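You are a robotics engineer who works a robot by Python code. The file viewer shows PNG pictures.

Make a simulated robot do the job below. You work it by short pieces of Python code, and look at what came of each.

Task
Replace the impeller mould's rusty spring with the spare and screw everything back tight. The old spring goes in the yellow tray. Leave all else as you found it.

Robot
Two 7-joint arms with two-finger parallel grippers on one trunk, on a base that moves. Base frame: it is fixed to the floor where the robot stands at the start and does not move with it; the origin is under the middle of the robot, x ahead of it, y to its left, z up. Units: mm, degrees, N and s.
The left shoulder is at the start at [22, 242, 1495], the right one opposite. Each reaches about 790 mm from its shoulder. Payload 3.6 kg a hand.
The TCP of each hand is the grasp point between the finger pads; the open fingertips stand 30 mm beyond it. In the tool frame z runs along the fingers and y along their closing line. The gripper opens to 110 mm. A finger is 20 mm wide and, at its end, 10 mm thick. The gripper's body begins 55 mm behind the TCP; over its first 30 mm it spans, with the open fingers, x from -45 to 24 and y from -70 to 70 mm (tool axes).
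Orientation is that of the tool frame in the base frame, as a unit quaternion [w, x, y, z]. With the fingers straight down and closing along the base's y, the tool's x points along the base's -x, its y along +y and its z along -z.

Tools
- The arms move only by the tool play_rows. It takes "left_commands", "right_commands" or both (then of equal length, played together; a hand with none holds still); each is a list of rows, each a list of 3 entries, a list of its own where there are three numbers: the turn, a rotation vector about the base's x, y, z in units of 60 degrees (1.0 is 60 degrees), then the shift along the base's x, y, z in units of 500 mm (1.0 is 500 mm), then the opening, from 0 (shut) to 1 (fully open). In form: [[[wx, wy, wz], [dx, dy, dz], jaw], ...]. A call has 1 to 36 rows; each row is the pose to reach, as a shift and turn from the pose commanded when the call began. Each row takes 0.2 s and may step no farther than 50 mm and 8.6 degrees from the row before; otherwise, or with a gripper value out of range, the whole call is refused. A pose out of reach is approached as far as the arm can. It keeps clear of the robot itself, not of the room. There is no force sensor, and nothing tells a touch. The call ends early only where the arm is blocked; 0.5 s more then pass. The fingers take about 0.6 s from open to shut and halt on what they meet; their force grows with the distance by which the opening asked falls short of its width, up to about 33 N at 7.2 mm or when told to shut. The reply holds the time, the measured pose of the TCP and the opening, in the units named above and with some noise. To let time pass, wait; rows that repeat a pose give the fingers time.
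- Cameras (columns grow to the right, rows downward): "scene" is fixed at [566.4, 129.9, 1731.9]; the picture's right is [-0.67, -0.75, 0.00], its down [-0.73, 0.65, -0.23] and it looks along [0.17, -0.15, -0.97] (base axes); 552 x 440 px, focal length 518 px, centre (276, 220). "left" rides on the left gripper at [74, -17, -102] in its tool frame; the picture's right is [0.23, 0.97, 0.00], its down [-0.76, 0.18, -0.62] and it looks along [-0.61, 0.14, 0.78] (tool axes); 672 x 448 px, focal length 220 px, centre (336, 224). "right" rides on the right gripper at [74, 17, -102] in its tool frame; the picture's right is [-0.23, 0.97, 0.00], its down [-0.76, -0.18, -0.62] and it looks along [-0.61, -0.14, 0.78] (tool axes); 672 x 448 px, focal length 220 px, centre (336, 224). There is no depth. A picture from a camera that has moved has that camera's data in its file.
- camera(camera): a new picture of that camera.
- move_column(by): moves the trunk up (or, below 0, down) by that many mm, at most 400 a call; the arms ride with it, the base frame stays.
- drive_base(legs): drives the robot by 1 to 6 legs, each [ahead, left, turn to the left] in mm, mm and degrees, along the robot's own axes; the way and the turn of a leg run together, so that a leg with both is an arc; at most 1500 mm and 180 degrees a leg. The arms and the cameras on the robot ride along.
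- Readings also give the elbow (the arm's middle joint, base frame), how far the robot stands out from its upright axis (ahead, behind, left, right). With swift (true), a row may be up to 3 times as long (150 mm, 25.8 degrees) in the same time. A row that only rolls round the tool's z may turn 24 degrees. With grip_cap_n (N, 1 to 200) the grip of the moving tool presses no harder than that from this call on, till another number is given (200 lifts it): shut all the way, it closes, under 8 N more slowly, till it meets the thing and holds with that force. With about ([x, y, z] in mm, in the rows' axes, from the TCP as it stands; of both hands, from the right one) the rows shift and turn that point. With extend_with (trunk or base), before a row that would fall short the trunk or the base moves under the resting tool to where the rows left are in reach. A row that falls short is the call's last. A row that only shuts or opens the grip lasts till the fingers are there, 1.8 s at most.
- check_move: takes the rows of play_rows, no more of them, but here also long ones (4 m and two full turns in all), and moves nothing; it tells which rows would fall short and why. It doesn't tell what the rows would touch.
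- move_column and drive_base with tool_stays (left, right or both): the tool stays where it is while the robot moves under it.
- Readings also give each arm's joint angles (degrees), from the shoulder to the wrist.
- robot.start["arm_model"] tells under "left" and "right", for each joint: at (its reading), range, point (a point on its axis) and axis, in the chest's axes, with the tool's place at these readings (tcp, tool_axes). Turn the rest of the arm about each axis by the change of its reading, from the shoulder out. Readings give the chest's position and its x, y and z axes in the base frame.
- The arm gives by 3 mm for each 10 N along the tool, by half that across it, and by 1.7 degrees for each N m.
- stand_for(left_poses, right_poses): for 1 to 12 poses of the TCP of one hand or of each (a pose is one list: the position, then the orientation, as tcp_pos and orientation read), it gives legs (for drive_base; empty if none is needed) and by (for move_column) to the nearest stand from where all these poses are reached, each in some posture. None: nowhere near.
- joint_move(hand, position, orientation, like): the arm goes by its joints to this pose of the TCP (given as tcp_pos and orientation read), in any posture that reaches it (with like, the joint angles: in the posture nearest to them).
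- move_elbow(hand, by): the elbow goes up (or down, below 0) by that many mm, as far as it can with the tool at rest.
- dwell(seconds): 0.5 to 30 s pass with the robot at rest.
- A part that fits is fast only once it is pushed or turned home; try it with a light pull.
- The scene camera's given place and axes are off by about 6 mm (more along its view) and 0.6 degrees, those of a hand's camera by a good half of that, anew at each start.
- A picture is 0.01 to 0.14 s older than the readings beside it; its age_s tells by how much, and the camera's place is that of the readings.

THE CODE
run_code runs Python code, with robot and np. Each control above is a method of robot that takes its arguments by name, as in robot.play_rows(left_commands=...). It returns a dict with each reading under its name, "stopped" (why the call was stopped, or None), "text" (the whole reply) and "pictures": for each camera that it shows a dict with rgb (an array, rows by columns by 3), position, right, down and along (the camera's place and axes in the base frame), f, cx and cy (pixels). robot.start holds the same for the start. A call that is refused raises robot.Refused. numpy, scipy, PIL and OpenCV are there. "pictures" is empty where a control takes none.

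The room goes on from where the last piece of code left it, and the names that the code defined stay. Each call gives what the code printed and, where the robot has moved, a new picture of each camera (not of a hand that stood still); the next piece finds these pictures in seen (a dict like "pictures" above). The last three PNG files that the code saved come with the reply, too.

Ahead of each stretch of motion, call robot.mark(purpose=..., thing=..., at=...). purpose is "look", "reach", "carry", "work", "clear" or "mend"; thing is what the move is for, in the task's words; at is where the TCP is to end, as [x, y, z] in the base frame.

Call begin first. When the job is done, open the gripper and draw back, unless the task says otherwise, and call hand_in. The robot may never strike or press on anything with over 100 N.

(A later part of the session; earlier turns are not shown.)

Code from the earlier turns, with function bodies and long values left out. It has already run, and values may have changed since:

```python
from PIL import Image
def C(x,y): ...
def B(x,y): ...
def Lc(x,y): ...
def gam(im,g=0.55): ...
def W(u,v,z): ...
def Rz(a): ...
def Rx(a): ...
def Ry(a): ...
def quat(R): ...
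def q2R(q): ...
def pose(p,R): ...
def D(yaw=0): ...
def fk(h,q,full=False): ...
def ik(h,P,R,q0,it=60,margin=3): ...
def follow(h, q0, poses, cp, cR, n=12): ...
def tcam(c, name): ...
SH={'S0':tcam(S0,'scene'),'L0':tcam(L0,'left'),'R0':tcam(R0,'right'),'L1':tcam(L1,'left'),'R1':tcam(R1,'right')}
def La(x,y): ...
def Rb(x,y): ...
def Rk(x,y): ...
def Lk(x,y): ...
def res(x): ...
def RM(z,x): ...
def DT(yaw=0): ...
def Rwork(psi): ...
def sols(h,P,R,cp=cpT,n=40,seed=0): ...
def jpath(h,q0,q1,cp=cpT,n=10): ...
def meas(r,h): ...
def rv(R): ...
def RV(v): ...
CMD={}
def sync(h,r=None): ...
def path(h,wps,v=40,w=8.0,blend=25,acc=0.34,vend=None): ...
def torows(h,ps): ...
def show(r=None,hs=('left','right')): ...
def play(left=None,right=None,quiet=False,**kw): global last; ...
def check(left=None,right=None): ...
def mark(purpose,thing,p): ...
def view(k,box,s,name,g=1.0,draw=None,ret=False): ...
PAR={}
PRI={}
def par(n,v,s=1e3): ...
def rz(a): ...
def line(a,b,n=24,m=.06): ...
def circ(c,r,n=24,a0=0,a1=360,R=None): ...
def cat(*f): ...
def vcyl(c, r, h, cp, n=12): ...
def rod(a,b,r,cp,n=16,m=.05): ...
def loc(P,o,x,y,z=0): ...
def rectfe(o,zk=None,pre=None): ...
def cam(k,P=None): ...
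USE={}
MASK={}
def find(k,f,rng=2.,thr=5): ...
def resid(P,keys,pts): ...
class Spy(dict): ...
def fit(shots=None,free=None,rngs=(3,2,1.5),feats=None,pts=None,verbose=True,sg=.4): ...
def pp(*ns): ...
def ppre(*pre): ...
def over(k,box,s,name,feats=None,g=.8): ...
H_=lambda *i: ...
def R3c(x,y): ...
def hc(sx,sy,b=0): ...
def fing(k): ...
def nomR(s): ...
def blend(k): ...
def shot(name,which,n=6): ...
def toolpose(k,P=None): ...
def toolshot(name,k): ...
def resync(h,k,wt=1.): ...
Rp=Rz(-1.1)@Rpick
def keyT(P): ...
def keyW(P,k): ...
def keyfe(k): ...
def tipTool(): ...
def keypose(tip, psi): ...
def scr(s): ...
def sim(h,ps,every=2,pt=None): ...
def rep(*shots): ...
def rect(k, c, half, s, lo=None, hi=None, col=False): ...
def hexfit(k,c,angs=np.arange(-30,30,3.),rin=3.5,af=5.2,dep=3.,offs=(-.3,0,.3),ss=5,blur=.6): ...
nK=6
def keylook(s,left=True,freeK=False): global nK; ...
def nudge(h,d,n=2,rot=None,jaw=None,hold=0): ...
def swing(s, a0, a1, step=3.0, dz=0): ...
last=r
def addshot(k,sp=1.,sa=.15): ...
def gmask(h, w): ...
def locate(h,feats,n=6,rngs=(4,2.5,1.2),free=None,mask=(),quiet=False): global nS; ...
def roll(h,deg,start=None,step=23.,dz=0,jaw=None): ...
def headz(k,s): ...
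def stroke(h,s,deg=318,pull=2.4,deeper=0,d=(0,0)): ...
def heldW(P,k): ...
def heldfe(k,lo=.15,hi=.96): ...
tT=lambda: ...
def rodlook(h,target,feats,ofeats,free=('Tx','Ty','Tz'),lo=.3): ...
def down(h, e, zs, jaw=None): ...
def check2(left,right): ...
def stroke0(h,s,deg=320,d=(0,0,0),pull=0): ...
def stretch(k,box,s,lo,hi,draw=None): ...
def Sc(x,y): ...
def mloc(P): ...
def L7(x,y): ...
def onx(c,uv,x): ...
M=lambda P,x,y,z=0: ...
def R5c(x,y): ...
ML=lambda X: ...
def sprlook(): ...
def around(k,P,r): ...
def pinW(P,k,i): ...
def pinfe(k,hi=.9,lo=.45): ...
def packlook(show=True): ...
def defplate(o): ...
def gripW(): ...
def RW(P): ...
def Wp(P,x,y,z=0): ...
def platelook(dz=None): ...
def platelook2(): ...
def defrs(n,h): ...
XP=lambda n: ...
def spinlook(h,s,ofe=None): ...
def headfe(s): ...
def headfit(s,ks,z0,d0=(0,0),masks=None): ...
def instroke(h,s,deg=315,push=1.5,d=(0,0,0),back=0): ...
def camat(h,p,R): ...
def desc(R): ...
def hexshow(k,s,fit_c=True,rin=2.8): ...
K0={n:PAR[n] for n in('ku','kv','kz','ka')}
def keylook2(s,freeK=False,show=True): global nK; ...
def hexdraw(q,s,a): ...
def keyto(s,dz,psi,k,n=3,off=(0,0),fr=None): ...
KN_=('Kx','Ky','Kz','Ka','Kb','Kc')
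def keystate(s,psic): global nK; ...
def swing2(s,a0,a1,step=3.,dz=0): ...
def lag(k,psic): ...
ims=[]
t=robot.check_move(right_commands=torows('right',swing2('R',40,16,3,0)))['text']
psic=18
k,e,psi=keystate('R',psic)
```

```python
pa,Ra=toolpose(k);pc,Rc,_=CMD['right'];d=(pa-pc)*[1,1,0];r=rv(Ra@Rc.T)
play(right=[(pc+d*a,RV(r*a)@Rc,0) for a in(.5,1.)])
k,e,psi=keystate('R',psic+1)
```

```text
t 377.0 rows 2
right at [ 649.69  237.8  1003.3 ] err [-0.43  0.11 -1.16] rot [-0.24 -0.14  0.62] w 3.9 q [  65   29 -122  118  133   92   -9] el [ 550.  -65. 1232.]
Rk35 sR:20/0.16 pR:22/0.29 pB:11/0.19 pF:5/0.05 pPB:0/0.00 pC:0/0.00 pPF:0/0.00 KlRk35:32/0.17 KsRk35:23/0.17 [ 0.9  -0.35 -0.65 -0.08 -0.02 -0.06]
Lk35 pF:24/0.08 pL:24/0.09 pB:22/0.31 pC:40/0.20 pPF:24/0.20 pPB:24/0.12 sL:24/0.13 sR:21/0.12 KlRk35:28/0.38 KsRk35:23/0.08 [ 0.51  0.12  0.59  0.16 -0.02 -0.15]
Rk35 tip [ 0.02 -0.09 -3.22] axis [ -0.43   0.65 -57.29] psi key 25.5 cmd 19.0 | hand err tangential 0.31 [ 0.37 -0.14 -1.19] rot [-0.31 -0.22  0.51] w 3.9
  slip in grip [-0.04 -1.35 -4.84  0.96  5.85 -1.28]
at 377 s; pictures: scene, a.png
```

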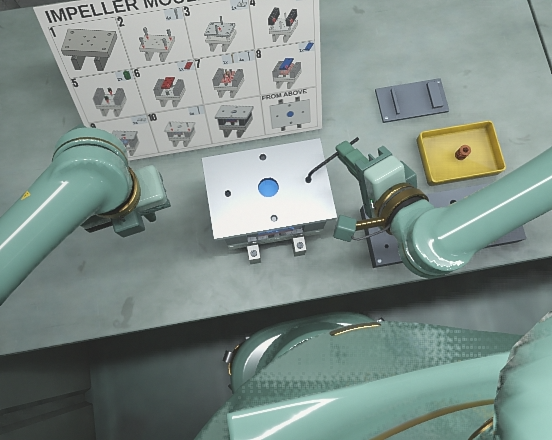

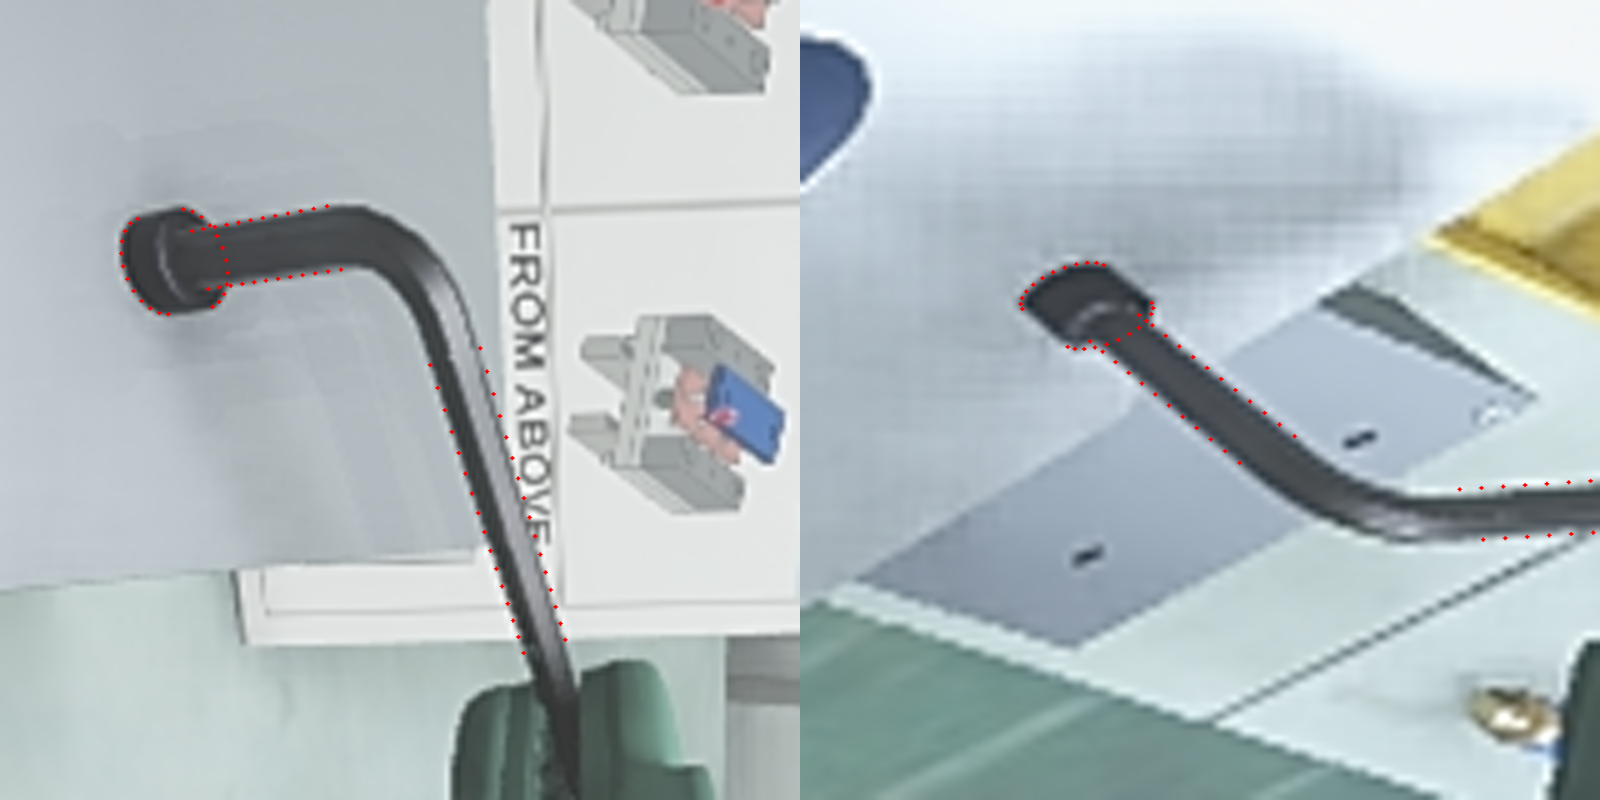

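```python
KG2={n:PAR[n] for n in KN_}
p,R,j=CMD['right']
for psi0 in(109,100):
    pt,Rt=keypose(scr('L')+[0,0,9],psi0);print(pt,desc(Rt))
    Rm=RV(.5*rv(Rt@R.T))@R;tm=(scr('L')+scr('R'))/2+[0,0,24];pm=tm-Rm@tipTool()
    prr=path('right',[(p+[0,0,16],R,0),(pm,Rm,0),(pt+[0,-3,12],Rt,0),(pt,Rt,0)],blend=8,v=30,w=7.5,acc=.25)
    print(len(prr));sw=[keypose(scr('L')-[0,0,3],a)+(0,) for a in range(psi0,14,-8)]
    check(right=prr+sw)
    if psi0==109:
        for q in prr:print((q[0]+q[1]@tipTool()).round(1),desc(q[1]))
        prr109=prr
```

```text
[ 712.17  424.5  1016.24] tilt 61 to 102, y 107
16
right every row is in reach
[646.1 302.  966.5] tilt 60 to 19, y 21
[646.  304.4 975.6] tilt 61 to 20, y 22
[645.6 313.8 977. ] tilt 61 to 25, y 27
[645.1 325.6 978.6] tilt 61 to 32, y 35
[645.  336.5 980.2] tilt 61 to 39, y 42
[645.2 346.5 981.8] tilt 61 to 46, y 49
[645.9 355.7 983.4] tilt 61 to 53, y 56
[647.1 364.3 985. ] tilt 61 to 60, y 63
[645.6 375.1 984.7] tilt 61 to 67, y 71
[644.4 385.6 984.2] tilt 61 to 74, y 78
[644.1 395.7 983.7] tilt 61 to 81, y 85
[644.6 405.4 983.2] tilt 61 to 88, y 92
[646.  414.8 982.7] tilt 61 to 95, y 99
[647.7 421.8 982.3] tilt 61 to 100, y 105
[648.6 425.9 976.8] tilt 61 to 102, y 107
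[648.6 427.6 970.1] tilt 61 to 102, y 107
[ 710.89  414.6  1016.24] tilt 61 to 93, y 98
14
right every row is in reach
at 377 s; pictures: scene
```

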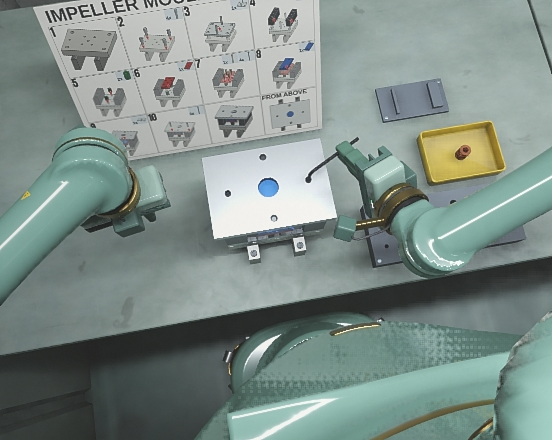

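```python
pt,Rt=keypose(scr('L')+[0,0,9],109)
mark('carry','hex key',pt)
Rm=RV(.5*rv(Rt@R.T))@R;tm=(scr('L')+scr('R'))/2+[0,0,24];pm=tm-Rm@tipTool()
sv=list(CMD['right']);CMD['right']=[p+[0,0,8],R,0]
prr=[(p+[0,0,3],R,0),(p+[0,0,8],R,0)]+path('right',[(p+[0,0,17],R,0),(pm,Rm,0),(pt+[0,-3,12],Rt,0),(pt,Rt,0)],blend=8,v=30,w=7.5,acc=.34)
CMD['right']=sv
play(right=prr)
for n in KN_:PRI[n]=(KG2[n],.5 if n[1] in 'xyz' else .8)
k,e,psi=keylook2('L',True)
l='Lk%d'%nK
for rin in(2.8,3.2):
    o=hexfit(k,scr('L'),rin=rin);print(rin,' '.join('%d:%.2f'%(a,b) for a,b in o[:,:2]),'best',o[o[:,1].argmin()])
Image.fromarray(np.hstack([hexdraw(k,'L',18),hexdraw('Rk20','R',18)])).save('b.png')
```

```text
t 380.7 rows 16
right at [ 712.22  424.37 1016.  ] err [ 0.05 -0.13 -0.24] rot [ 0.37  0.2  -0.17] w 3.9 q [ 59   6 -86  56 143 -53  15] el [ 569.   56. 1206.]
Rk36 KlRk36:14/0.51 KsRk36:24/0.26 KtRk36:6/0.41 sL:24/0.10 pR:0/0.00 pB:18/0.26 pF:0/0.00 pPB:24/0.22 pL:15/0.29 pC:33/0.34 pPF:0/0.00 sR:0/0.00 [ 0.21  0.05 -1.06 -0.06 -0.08  0.03]
Lk36 KsRk36:6/0.36 pF:24/0.08 pL:24/0.09 pB:8/0.14 pC:40/0.26 pPF:24/0.37 pPB:2/0.71 sL:22/0.14 sR:24/0.23 [-0.17  0.02 -0.57 -0.05 -0.05 -0.07]
Rk36 tip-screw [1.9  0.62 6.94] axis [  2.9    0.66 -57.22] psi 109.0 pose err [-0.05  0.04 -1.57] [ 0.19  0.14 -0.16] w 3.9
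Kx=61.27(0.11) Ky=-1.56(0.15) Kz=21.07(0.31) Ka=1.06(0.40) Kb=4.53(0.50) Kc=-3.81(0.23)
2.8 -30:1.73 -27:1.73 -24:1.74 -21:1.69 -18:1.67 -15:1.67 -12:1.59 -9:1.56 -6:1.53 -3:1.50 0:1.46 3:1.44 6:1.44 9:1.45 12:1.48 15:1.55 18:1.60 21:1.63 24:1.66 27:1.71 best [ 3.    1.44 -0.3  -0.3 ]
3.2 -30:2.19 -27:2.19 -24:2.18 -21:2.12 -18:2.11 -15:2.13 -12:2.06 -9:2.07 -6:2.07 -3:2.06 0:2.04 3:2.04 6:2.06 9:2.07 12:2.08 15:2.10 18:2.13 21:2.15 24:2.18 27:2.19 best [ 0.    2.04 -0.3  -0.3 ]
at 381 s; pictures: scene, right, a.png, b.png
```

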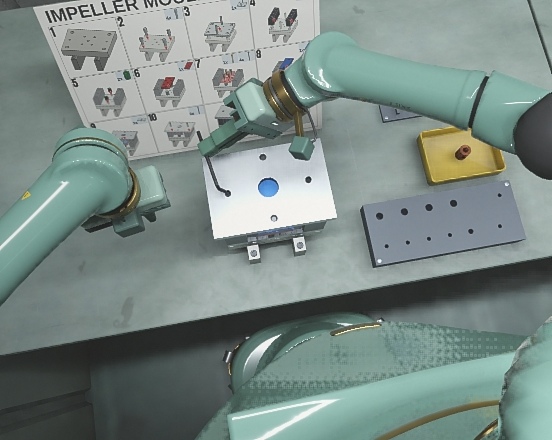

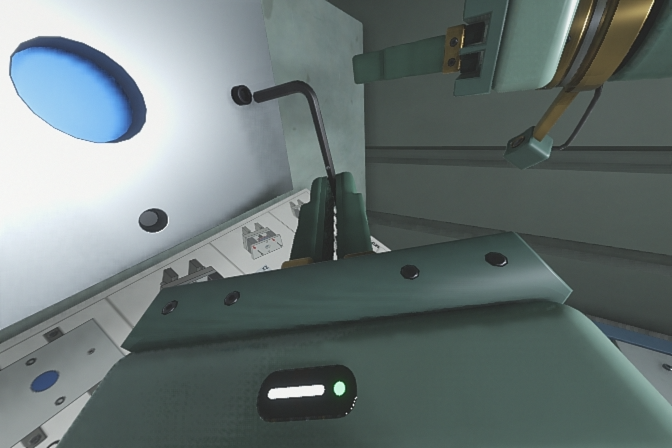

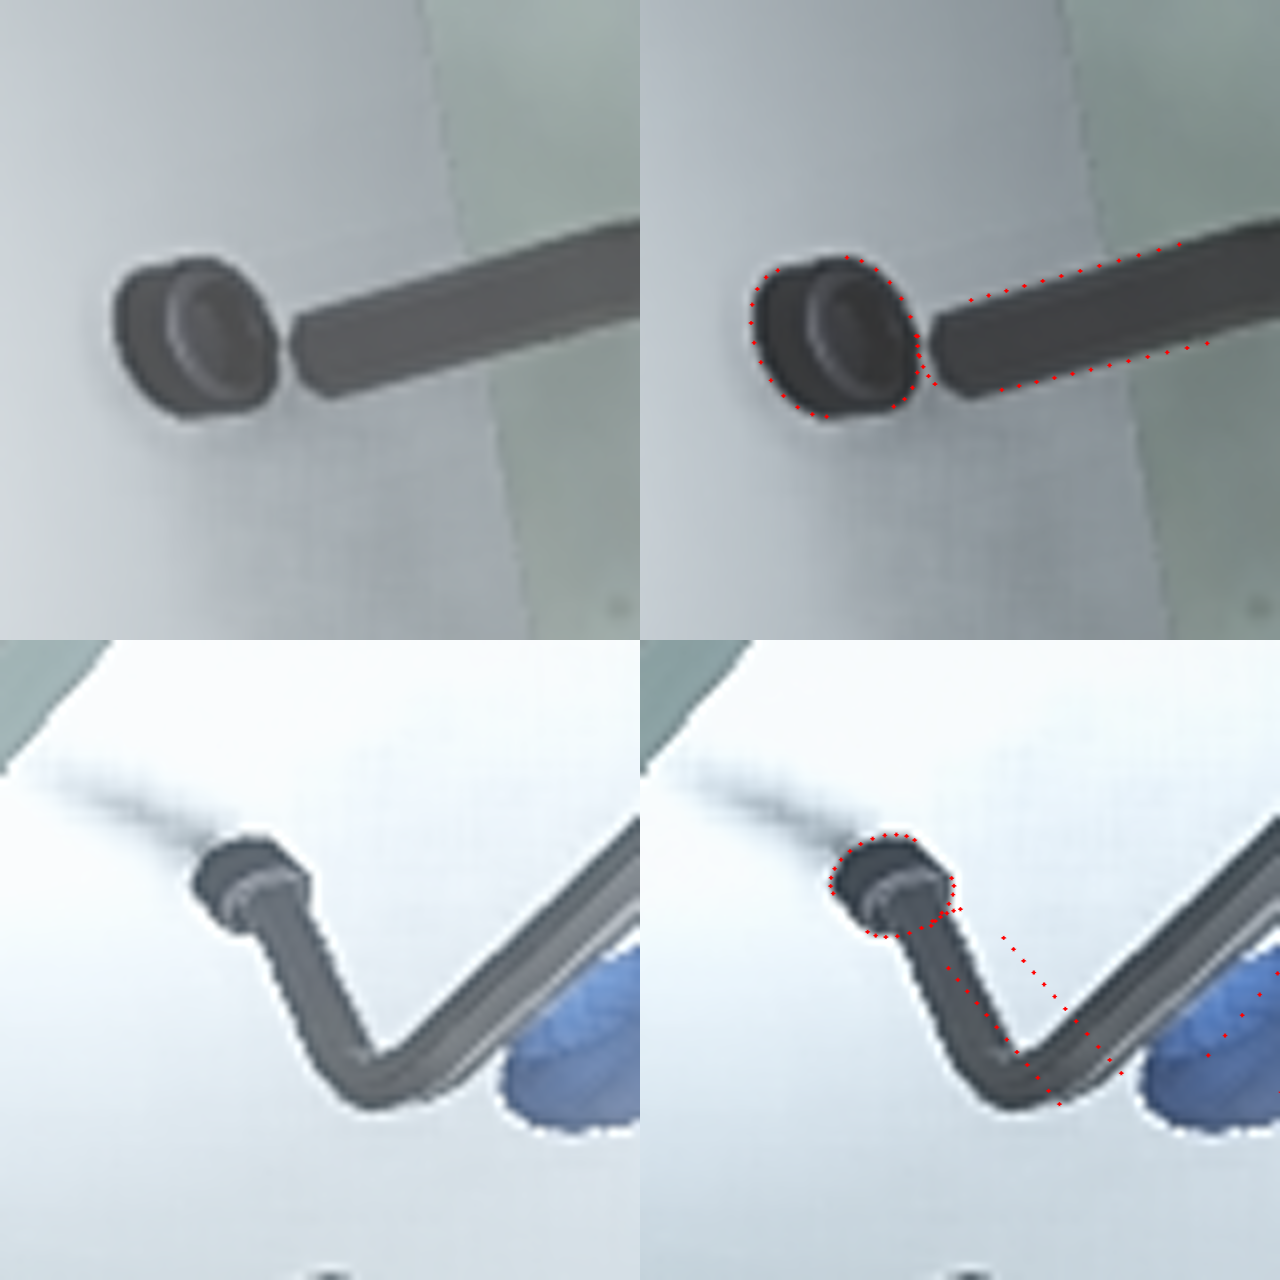

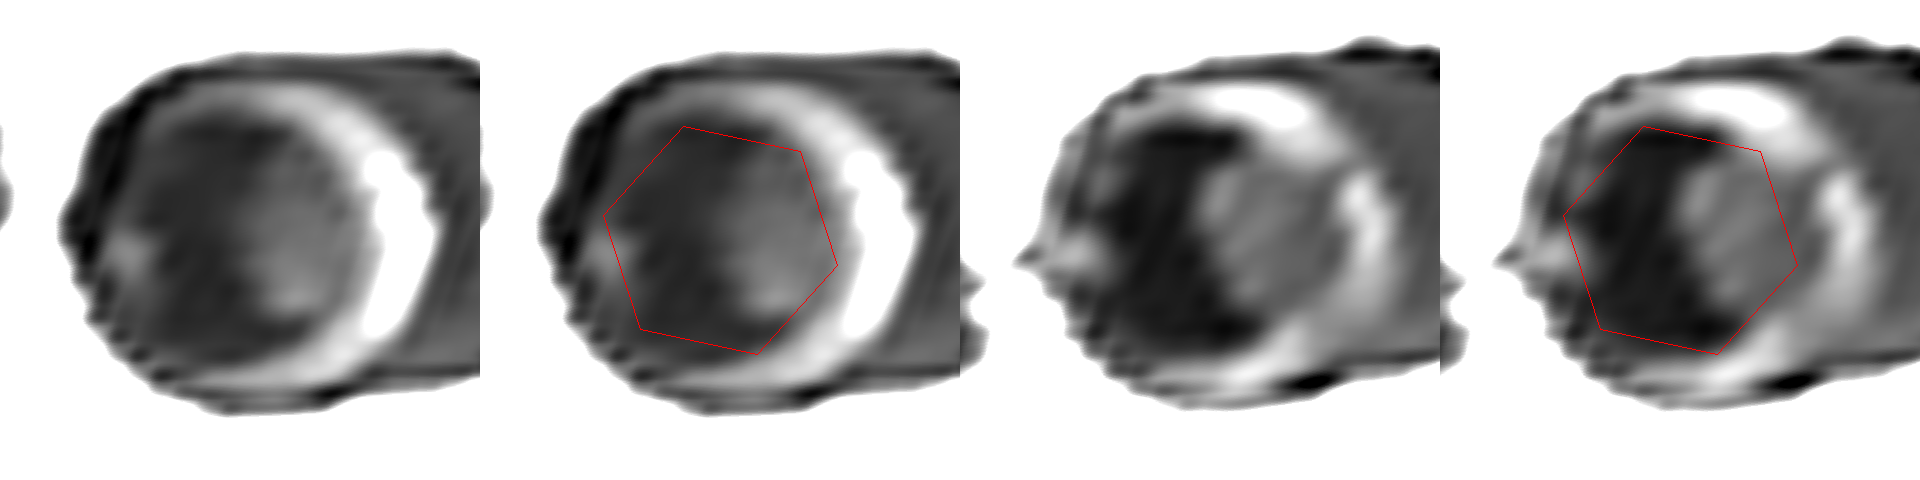

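```python
kf=keyfe(k);USE[k]=[f for f in USE[k] if f not in kf]+kf[:2];USE[l]=['pF','pL','pC','pPF','sL','sR']+kf[:2]
res_=[]
for b in(-12,-8,-4,0,4,8,12,16):
  for a in(-12,-6,0,6,12):
    PAR.update(Kx=61.5*np.cos(np.radians(b)),Ky=.3,Kz=25.7-61.5*np.sin(np.radians(b)),Ka=a,Kb=b,Kc=0)
    for n in KN_:PRI[n]=(PAR[n],2. if n[1] in 'xyz' else 5.)
    fit(shots=[k,l],feats=kf[:2],free=lambda n:n in KN_,rngs=(4,3,2,1.2),verbose=False,sg=.25)
    keys=[(q,f) for q in(k,l) for f in kf[:2]];rs=resid(PAR,keys,[]);sc=sum((np.abs(r)<.5).sum() for r in rs)
    res_.append((sc,b,a,[PAR[n] for n in KN_]))
res_.sort(key=lambda x:-x[0])
for r in res_[:6]:print(r[:3],np.array(r[3]))
PAR.update(dict(zip(KN_,res_[0][3])))
o,Rk_=keyW(PAR,k);print(o+PAR['kS']*Rk_[:,0]-scr('L'),Rk_[:,0]*57.3,np.degrees(np.arctan2(Rk_[1,1],Rk_[0,1]))+90)
Image.fromarray(np.hstack([over(k,(220,40,380,200),5,None,kf+['sL']),over(l,around(l,scr('L')+[20,0,25],67),6,None,kf+['sL'])[:800,:800]])).save('a.png')
```

```text
(np.int64(111), -8, 6) [60.62  0.54 33.38 16.15 -5.01  1.03]
(np.int64(111), -8, 12) [60.62  0.54 33.39 16.23 -5.04  1.04]
(np.int64(87), -12, 12) [60.61  0.57 33.38 11.12 -5.04  0.88]
(np.int64(79), -8, 0) [ 60.75   0.64  33.41 -10.83  -5.14   0.01]
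(np.int64(78), -12, 0) [ 60.81   0.66  33.51 -10.97  -5.31   0.03]
(np.int64(78), -8, -6) [ 60.78   0.63  33.42 -11.26  -5.16  -0.03]
[1.82 3.8  3.98] [  6.09 -14.01 -55.22] 98.55438786870516
at 381 s; pictures: a.png
```

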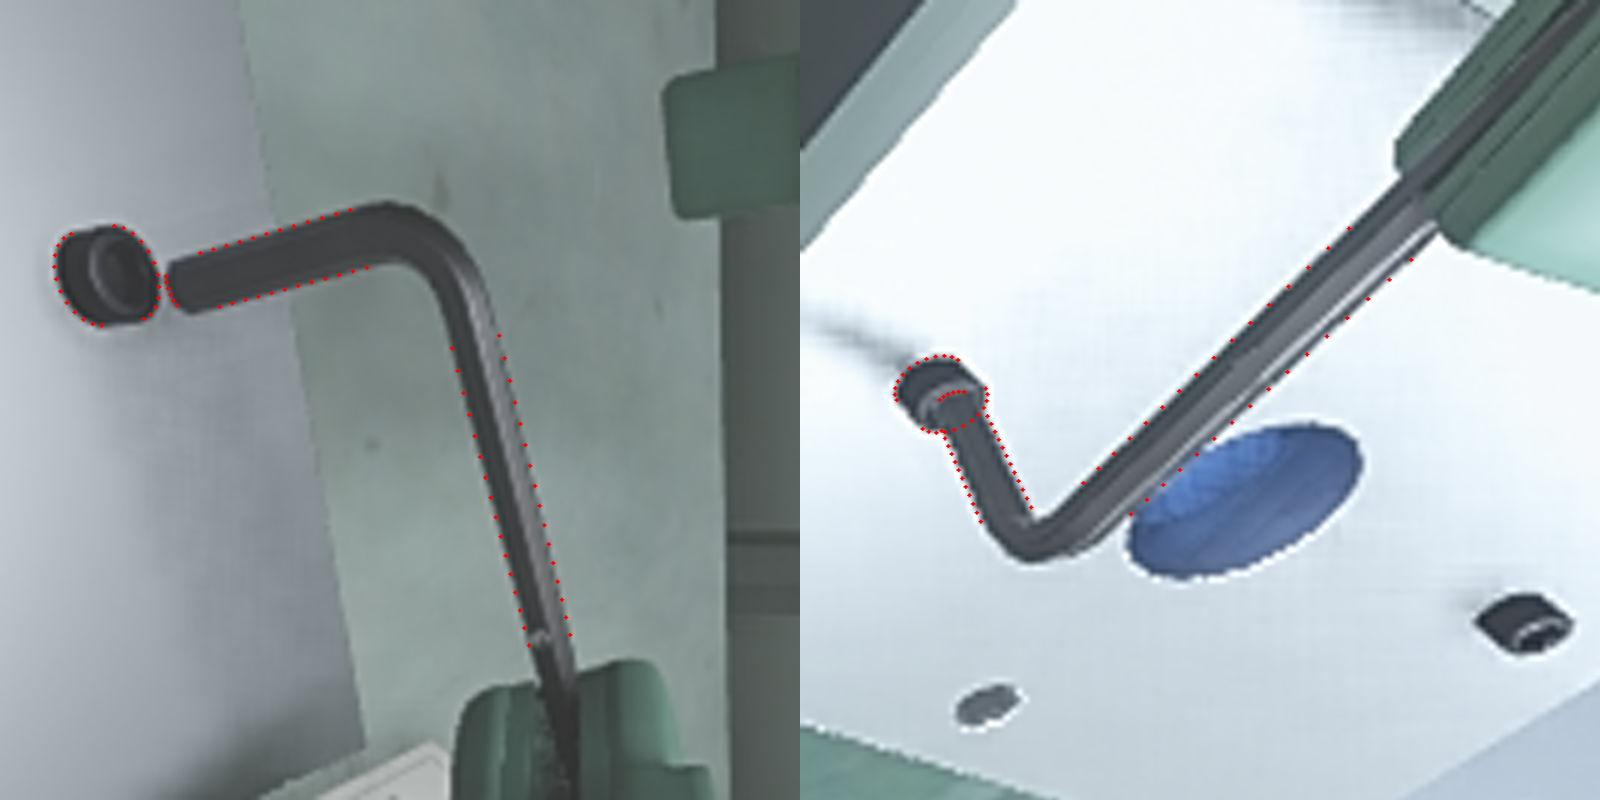

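```python
USE[k]=[f for f in USE[k] if f not in kf]+kf
for n in KN_:PRI[n]=(PAR[n],1. if n[1] in 'xyz' else 2.)
fit(shots=[k,l],free=lambda n:n in KN_ or n.startswith((k+'.',l+'.')),rngs=(2,1.2),sg=.25);pp(*KN_)
kHL=k
def restpose(dz=0,ku=None,kv=None):
    o,Rk_=keyT(PAR);R=Rz(K0['ka'])@Rk_.T
    return np.array([K0['ku'] if ku is None else ku,K0['kv']+.7 if kv is None else kv,K0['kz']+dz])-R@o,R
pr_,Rr_=restpose(5);print(pr_,desc(Rr_))
p,R,j=CMD['right'];Rm=RV(.5*rv(Rr_@R.T))@R
prr=path('right',[(p+[0,-5,22],R,0),((722,215,1030),Rm,0),(pr_+[-5,5,60],Rr_,0),(pr_,Rr_,0)],blend=20,v=36,acc=.25)
for q in prr:print(q[0].round(0),(q[0]+q[1]@tipTool()).round(0),(q[0]+q[1]@(keyT(PAR)[0]+92*keyT(PAR)[1][:,1])).round(0),desc(q[1]))
check(right=prr)
```

```text
Rk36 sL:24/0.11 pR:0/0.00 pB:18/0.26 pF:0/0.00 pPB:24/0.21 pL:15/0.30 pC:32/0.34 pPF:0/0.00 sR:0/0.00 KlRk36:32/0.05 KsRk36:24/0.16 KtRk36:6/0.14 [ 0.25  0.04 -1.06 -0.06 -0.07  0.03]
Lk36 pF:24/0.11 pL:24/0.08 pC:40/0.24 pPF:24/0.38 sL:22/0.16 sR:24/0.22 KlRk36:31/0.10 KsRk36:24/0.30 [ 0.02 -0.03 -0.47 -0.04 -0.06 -0.13]
Kx=60.63(0.07) Ky=0.52(0.10) Kz=33.38(0.19) Ka=16.31(0.44) Kb=-5.10(0.28) Kc=1.01(0.22)
[790.    72.05 851.45] tilt 15 to -22, y 179
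[ 712.  422. 1024.] [651. 429. 974.] [ 738.  451. 1013.] tilt 61 to 102, y 107
[ 712.  414. 1035.] [652. 419. 984.] [ 738.  443. 1023.] tilt 60 to 103, y 109
[ 713.  394. 1037.] [655. 393. 984.] [ 738.  424. 1026.] tilt 57 to 105, y 114
[ 715.  364. 1036.] [661. 355. 979.] [ 737.  395. 1024.] tilt 52 to 107, y 122
[ 716.  334. 1035.] [668. 316. 975.] [ 737.  366. 1022.] tilt 46 to 110, y 128
[ 718.  304. 1034.] [676. 278. 972.] [ 737.  336. 1020.] tilt 41 to 112, y 133
[ 719.  274. 1032.] [684. 240. 970.] [ 736.  307. 1018.] tilt 36 to 114, y 138
[ 721.  244. 1031.] [693. 203. 969.] [ 736.  277. 1016.] tilt 30 to 115, y 142
[ 723.  215. 1027.] [705. 168. 966.] [ 737.  249. 1010.] tilt 25 to 116, y 147
[ 732.  194. 1012.] [721. 141. 953.] [744. 227. 994.] tilt 19 to 116, y 151
[741. 173. 994.] [740. 116. 939.] [752. 206. 975.] tilt 14 to 113, y 156
[750. 153. 977.] [758.  92. 926.] [760. 185. 956.] tilt 8 to 104, y 160
[760. 133. 959.] [776.  69. 914.] [768. 164. 936.] tilt 4 to 66, y 165
[769. 112. 942.] [793.  48. 903.] [777. 143. 917.] tilt 6 to 2, y 170
[778.  92. 924.] [811.  27. 892.] [785. 121. 898.] tilt 11 to -18, y 175
[785.  77. 902.] [823.  13. 874.] [792. 106. 875.] tilt 14 to -22, y 179
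[788.  74. 877.] [826.  10. 850.] [795. 103. 850.] tilt 15 to -22, y 179
[789.  73. 860.] [827.   9. 833.] [796. 101. 833.] tilt 15 to -22, y 179
[790.  72. 851.] [828.   8. 824.] [797. 101. 824.] tilt 15 to -22, y 179
right every row is in reach
at 381 s; pictures: scene
```

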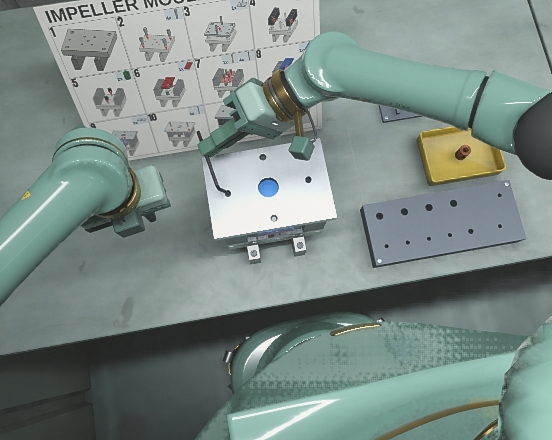

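```python
mark('mend','hex key',pr_)
prr=path('right',[(p+[0,-5,24],R,0),((722,215,1042),Rm,0),(pr_+[-5,5,60],Rr_,0),(pr_,Rr_,0)],blend=20,v=36,acc=.25)
play(right=prr)
HF=['hF','hbF','hB','hR']
def restlook():
    k=locate('right',HF,n=8);kf=keyfe(k);MASK[k]=MASK[k][2:]+[[(290,210),(312,172),(352,168),(375,200),(385,245),(270,260)]]
    o,Rk_=keyW(PAR,k);print('key origin',o,'vs',[K0[n] for n in('ku','kv','kz')],'rot',rv(Rk_@Rz(K0['ka']).T))
    over(k,(200,20,480,240),5,'a.png',HF+kf,.6);return k,o
k,o=restlook()
```

```text
t 384.9 rows 19
right at [789.46  69.42 851.2 ] err [-0.53 -2.62 -0.25] rot [-0.28  0.3  -0.2 ] w 3.9 q [  62   23 -108   56   78  -54  -22] el [ 557.  -34. 1220.]
R231 hF:16/0.15 hbF:18/0.14 hB:20/0.07 hR:24/0.06 [-0.35  0.18 -0.34  0.03 -0.06  0.03]
R231 tool [788.84  70.12 851.43] err [-1.16 -1.92 -0.02] rot [-0.06  0.3  -0.15]
key origin [793.71   6.58 824.43] vs [np.float64(795.179570518755), np.float64(7.841601820162842), np.float64(819.4107908727052)] rot [-0.06  0.3  -0.15]
at 385 s; pictures: scene, right, a.png
```

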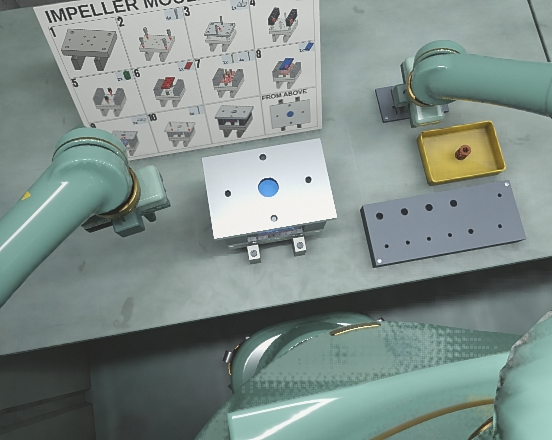

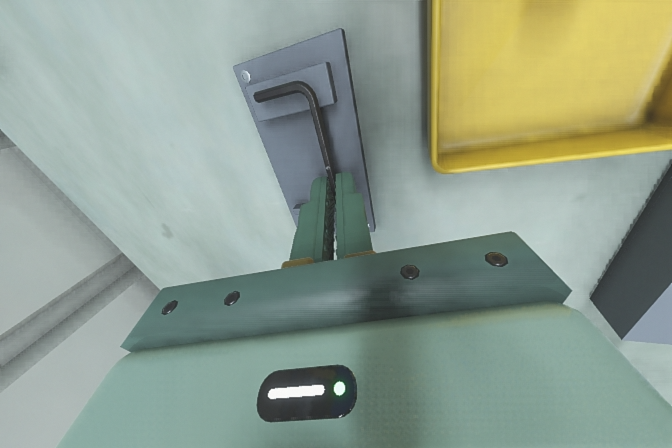

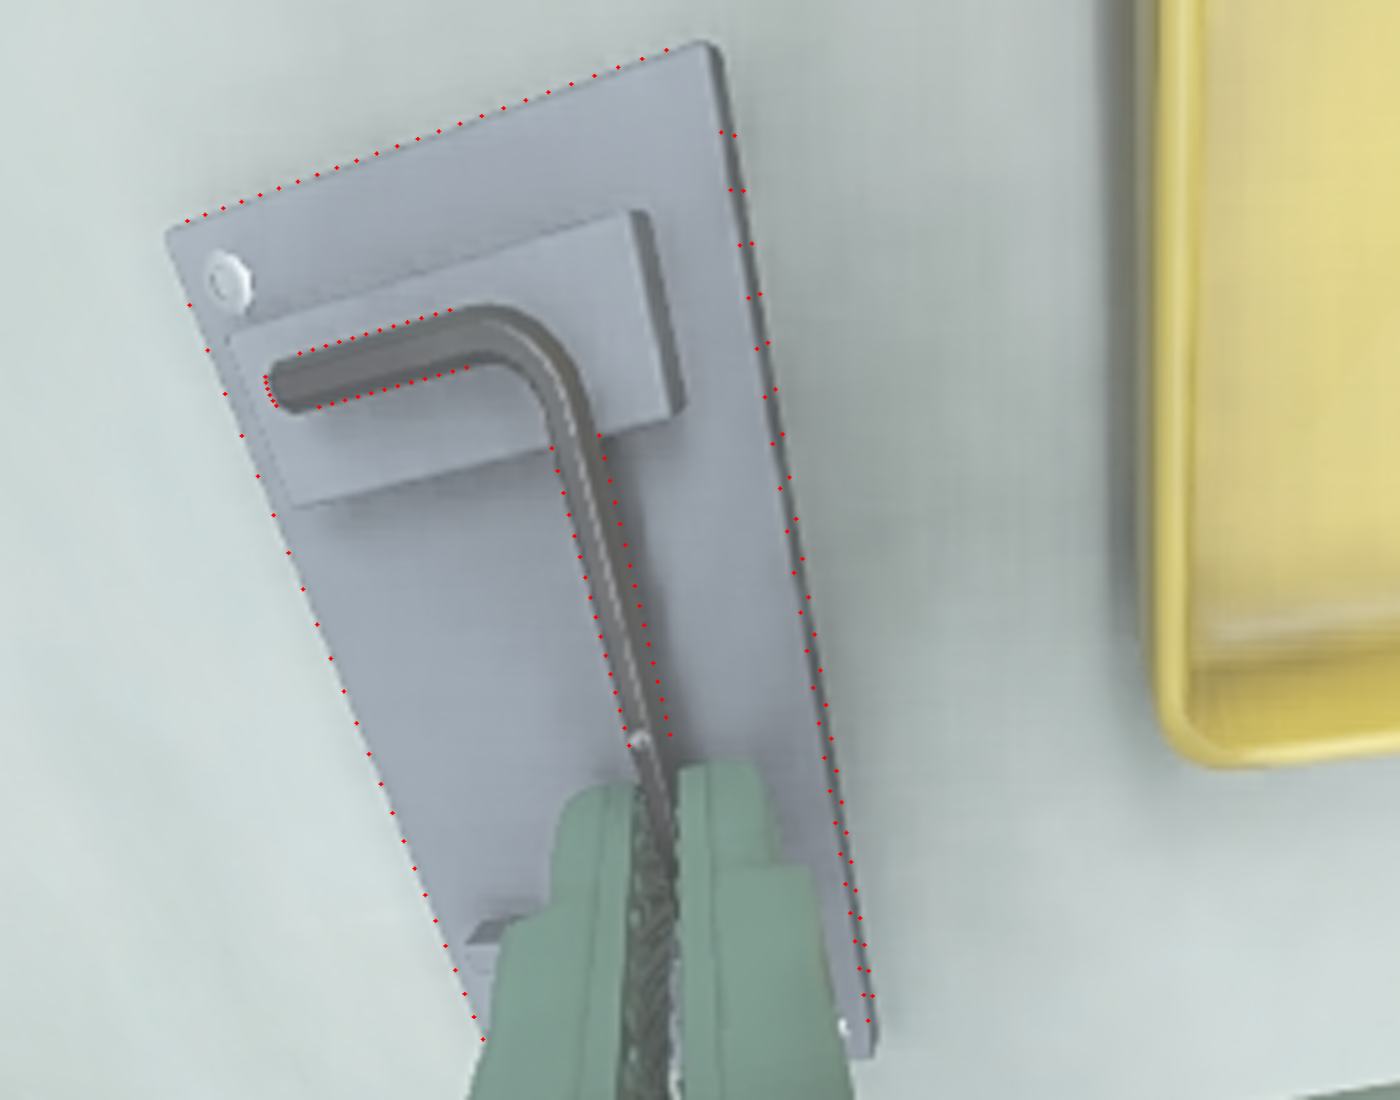

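```python
e=o-np.array([K0['ku'],K0['kv'],K0['kz']])
ps=down('right',[e[0]*.8,e[1]*.8,e[2]],(3,1.2,.2));ps+=[(ps[-1][0],ps[-1][1],11)]
play(right=ps)
k=locate('right',HF,n=8);USE[k]+=['kl','ks']
for n in K0:PRI[n]=(K0[n],2. if n!='kz' else .2)
fit(shots=[k],free=list(K0),rngs=(4,2.5,1.2),sg=.25);pp(*K0)
over(k,(200,20,480,240),5,'a.png',None,.6)
Rg_=Rz(PAR['ka']-K0['ka'])@Rp
tgt=loc(PAR,'k',0,61.5)-Rg_@[0,0,25.2];print(tgt,toolpose('R5')[0],toolpose(k)[0])
print('key in tool',toolpose(k)[1].T@(loc(PAR,'k',0,61.5)-toolpose(k)[0]))
```

```text
t 385.9 rows 4
right at [790.14  71.95 846.1 ] err [-1.03 -1.11 -0.54] rot [-0.11  0.34 -0.33] w 11.3 q [  62   22 -107   54   78  -53  -23] el [ 558.  -28. 1215.]
R232 hF:15/0.18 hbF:16/0.15 hB:19/0.03 hR:24/0.06 [-0.57  0.45 -1.02  0.03 -0.02  0.06]
R232 tool [789.71  71.79 845.8 ] err [-1.46 -1.27 -0.83] rot [-0.03  0.3  -0.28]
R232 hF:15/0.18 hbF:16/0.15 hB:19/0.03 hR:24/0.06 kl:21/0.17 ks:16/0.12 [-0.57  0.45 -1.02  0.03 -0.02  0.06]
ku=795.40(0.14) kv=8.96(0.07) kz=819.44(0.20) ka=-0.78(0.16)
[783.64  70.64 841.27] [783.9   69.7  840.99] [789.71  71.79 845.8 ]
key in tool [-1.28 -0.27 27.16]
at 386 s; pictures: scene, right, a.png
```

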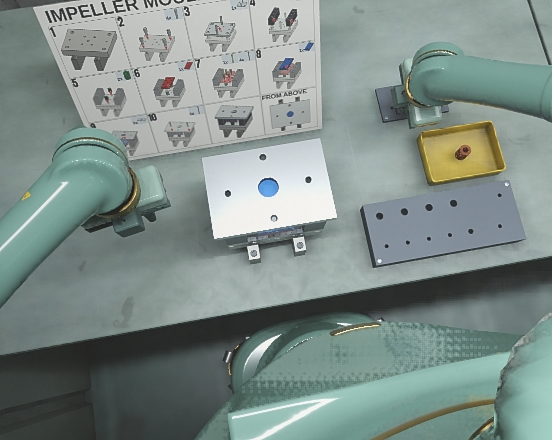

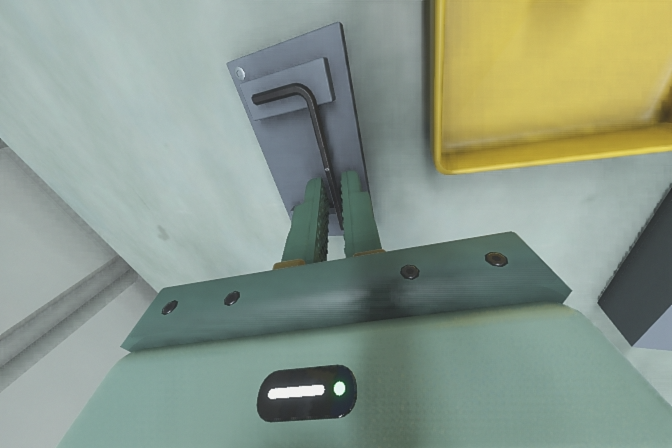

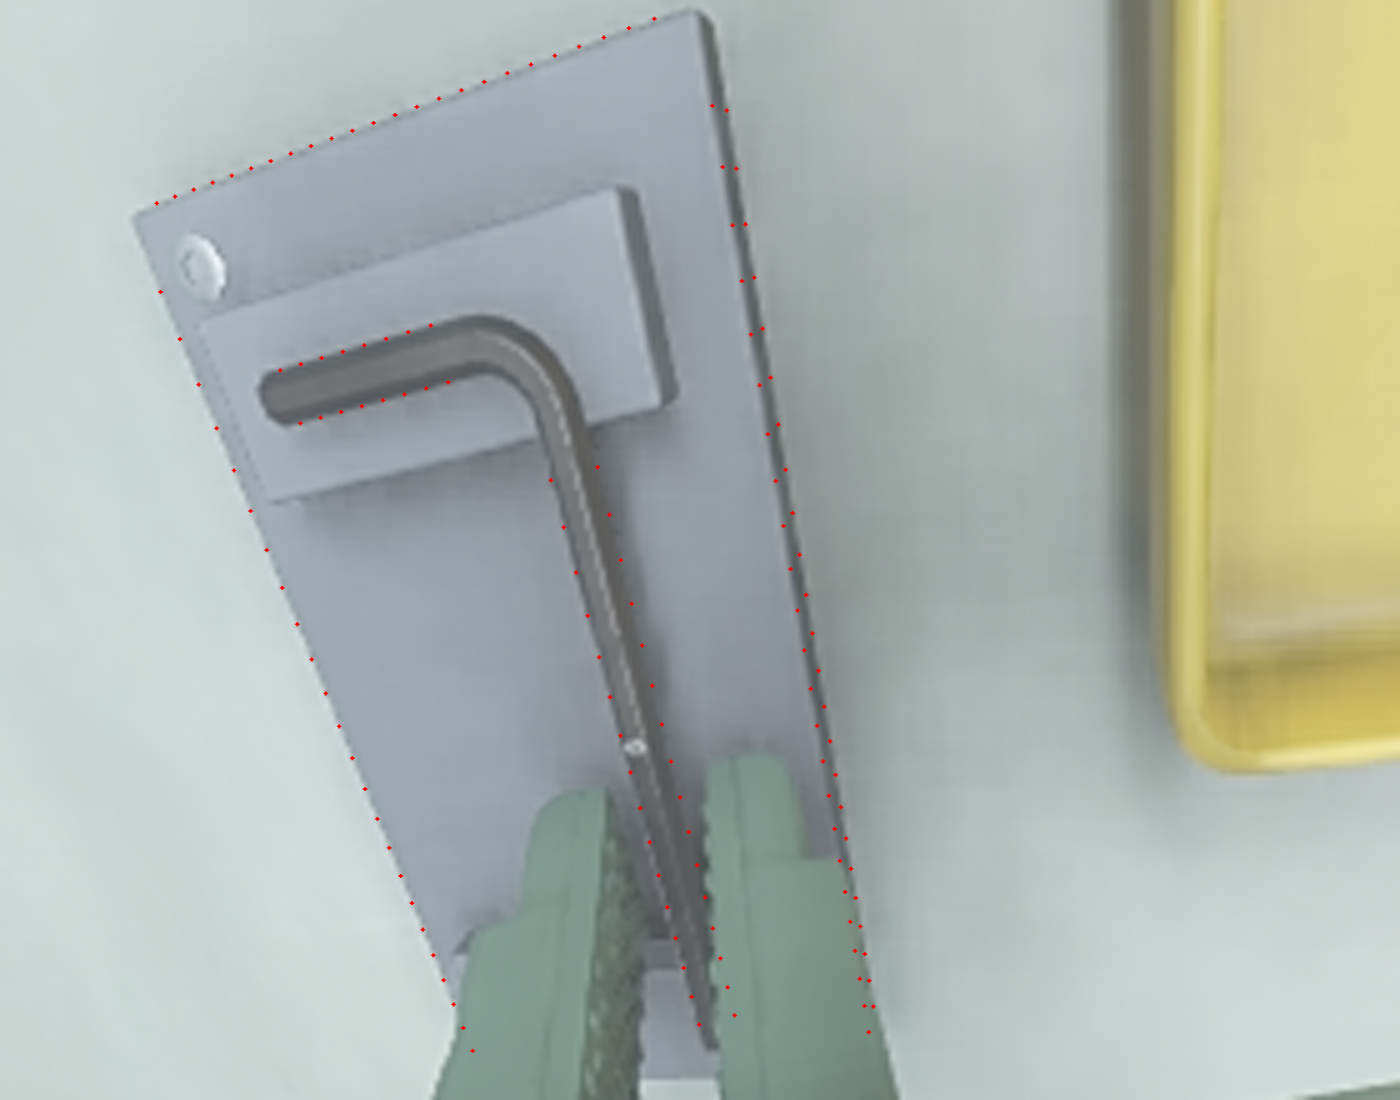

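```python
tgt=loc(PAR,'k',0,61.5)-Rg_@[0,0,24.8]
pa,Ra=toolpose(k);pc,Rc,_=CMD['right'];d=tgt-pa;r=rv(Rg_@Ra.T)
play(right=[(pc+d*a,RV(r*a)@Rc,11) for a in(.25,.6,.88,1)])
k=locate('right',HF,n=8);kt=toolpose(k)[1].T@(loc(PAR,'k',0,61.5)-toolpose(k)[0]);print('key in tool',kt)
over(k,(200,20,480,240),5,'a.png',HF+['kl','ks'],.6)
```

```text
t 387.1 rows 4
right at [784.52  70.03 842.3 ] err [-0.78 -1.87  0.55] rot [0.12 0.33 0.06] w 10.8 q [  57   30 -108   66   40  -40    3] el [ 534.  -67. 1208.]
R233 hF:15/0.09 hbF:17/0.10 hB:17/0.06 hR:24/0.12 [ 0.49  0.98 -0.68  0.11 -0.01  0.04]
R233 tool [784.25  70.31 841.64] err [-1.04 -1.6  -0.12] rot [0.2  0.24 0.06]
key in tool [-0.19  0.75 25.21]
at 387 s; pictures: scene, right, a.png
```

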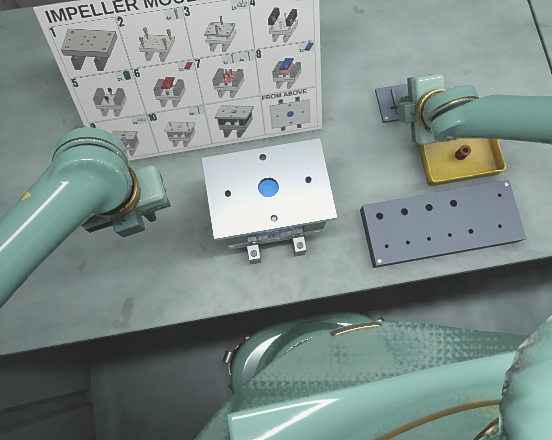

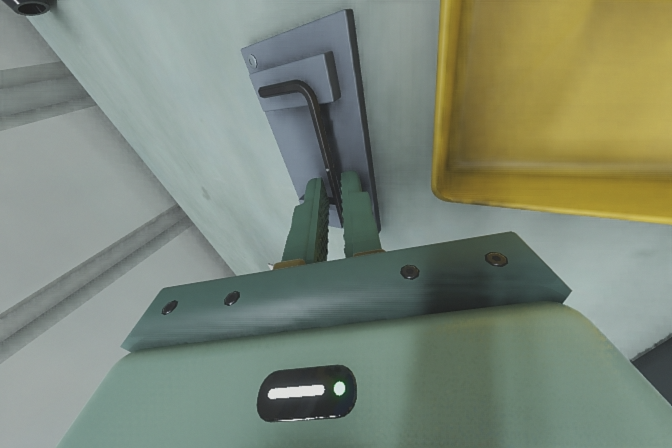

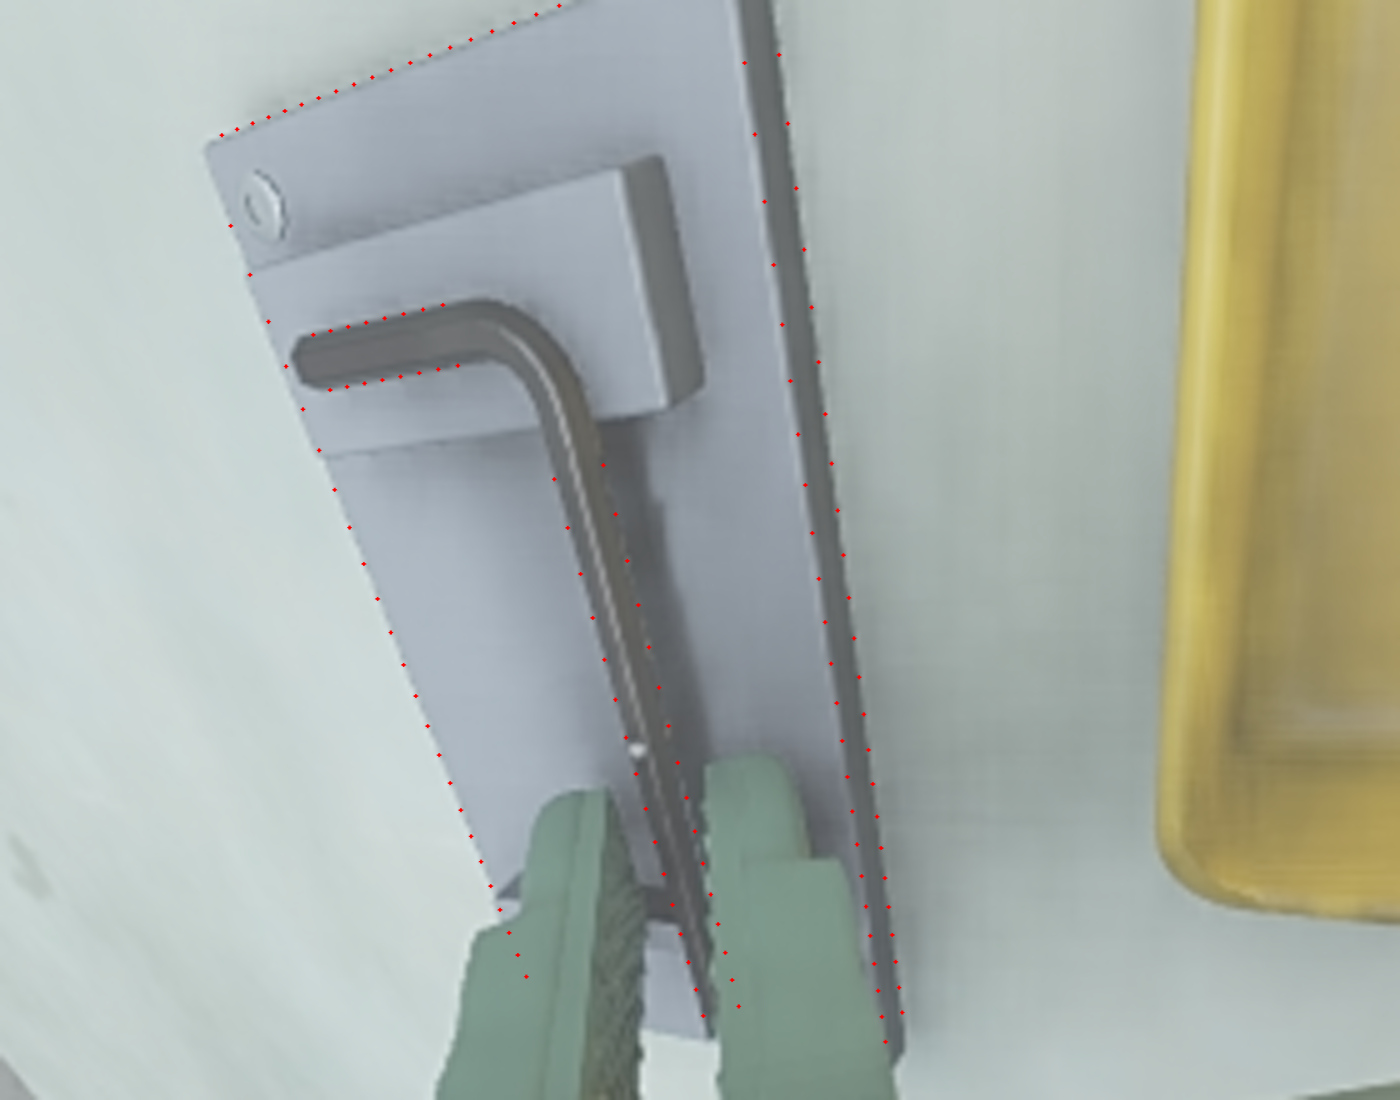

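```python
pc,Rc,_=CMD['right'];p1=pc+Rc@[0,.4,.8]
play(right=[(p1,Rc,7),(p1,Rc,0)])
assert 3.5<last['right_width']<5
k=locate('right',HF,n=8);kt=toolpose(k)[1].T@(loc(PAR,'k',0,0)-toolpose(k)[0]);print('key origin in tool',kt)
kKey=k;KEYCMD=list(CMD['right'])
PAR.update(Kx=kt[0],Ky=.4,Kz=kt[2],Ka=0.,Kb=0.,Kc=0.2)
p,R,j=CMD['right']
pt,Rt=keypose(scr('L')+[0,0,9],95)
Rm=RV(.55*rv(Rt@R.T))@R
prr=path('right',[(p+[-3,0,45],R,0),((722,190,1035),Rm,0),(pt+[0,-10,24],Rt,0),(pt,Rt,0)],blend=20)
for q in prr:print(q[0].round(0),(q[0]+q[1]@tipTool()).round(0),desc(q[1]))
sw=[keypose(scr('L')-[0,0,3],a)+(0,) for a in range(95,0,-8)]
check(right=prr+sw)
```

```text
t 388.2 rows 2
right at [784.9   70.73 840.8 ] err [-0.45 -1.17 -0.06] rot [0.12 0.33 0.06] w 4.0 q [  57   30 -108   66   40  -40    2] el [ 530.  -64. 1208.]
R234 hF:17/0.07 hbF:19/0.12 hB:18/0.04 hR:24/0.10 [-0.3   0.09 -0.44  0.06  0.02  0.04]
R234 tool [784.61  70.59 840.5 ] err [-0.74 -1.31 -0.36] rot [0.19 0.28 0.02]
key origin in tool [61.58  0.59 23.79]
[784.  72. 854.] [829.  10. 833.] tilt 30 to -1, y 179
[782.  73. 879.] [826.  11. 858.] tilt 30 to -0, y 179
[776.  84. 901.] [815.  21. 874.] tilt 26 to 3, y 174
[769.  98. 919.] [800.  35. 884.] tilt 22 to 9, y 168
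[762. 112. 937.] [785.  50. 895.] tilt 19 to 19, y 163
[755. 126. 955.] [770.  66. 906.] tilt 16 to 34, y 158
[747. 140. 972.] [754.  83. 919.] tilt 16 to 52, y 154
[740. 155. 990.] [738. 101. 932.] tilt 17 to 69, y 149
[ 733.  169. 1008.] [722. 120. 947.] tilt 20 to 81, y 145
[ 726.  183. 1026.] [706. 140. 962.] tilt 24 to 89, y 141
[ 721.  205. 1035.] [694. 170. 971.] tilt 29 to 94, y 137
[ 720.  236. 1036.] [684. 208. 971.] tilt 34 to 97, y 132
[ 718.  267. 1036.] [676. 247. 973.] tilt 39 to 98, y 128
[ 717.  298. 1037.] [668. 286. 976.] tilt 44 to 98, y 122
[ 715.  330. 1038.] [661. 325. 980.] tilt 49 to 98, y 116
[ 714.  361. 1038.] [655. 365. 986.] tilt 54 to 97, y 109
[ 712.  392. 1038.] [650. 404. 991.] tilt 58 to 96, y 99
[ 712.  407. 1026.] [649. 422. 982.] tilt 60 to 95, y 96
[ 712.  412. 1015.] [649. 428. 970.] tilt 60 to 95, y 95
right every row is in reach
at 388 s; pictures: scene, right
```

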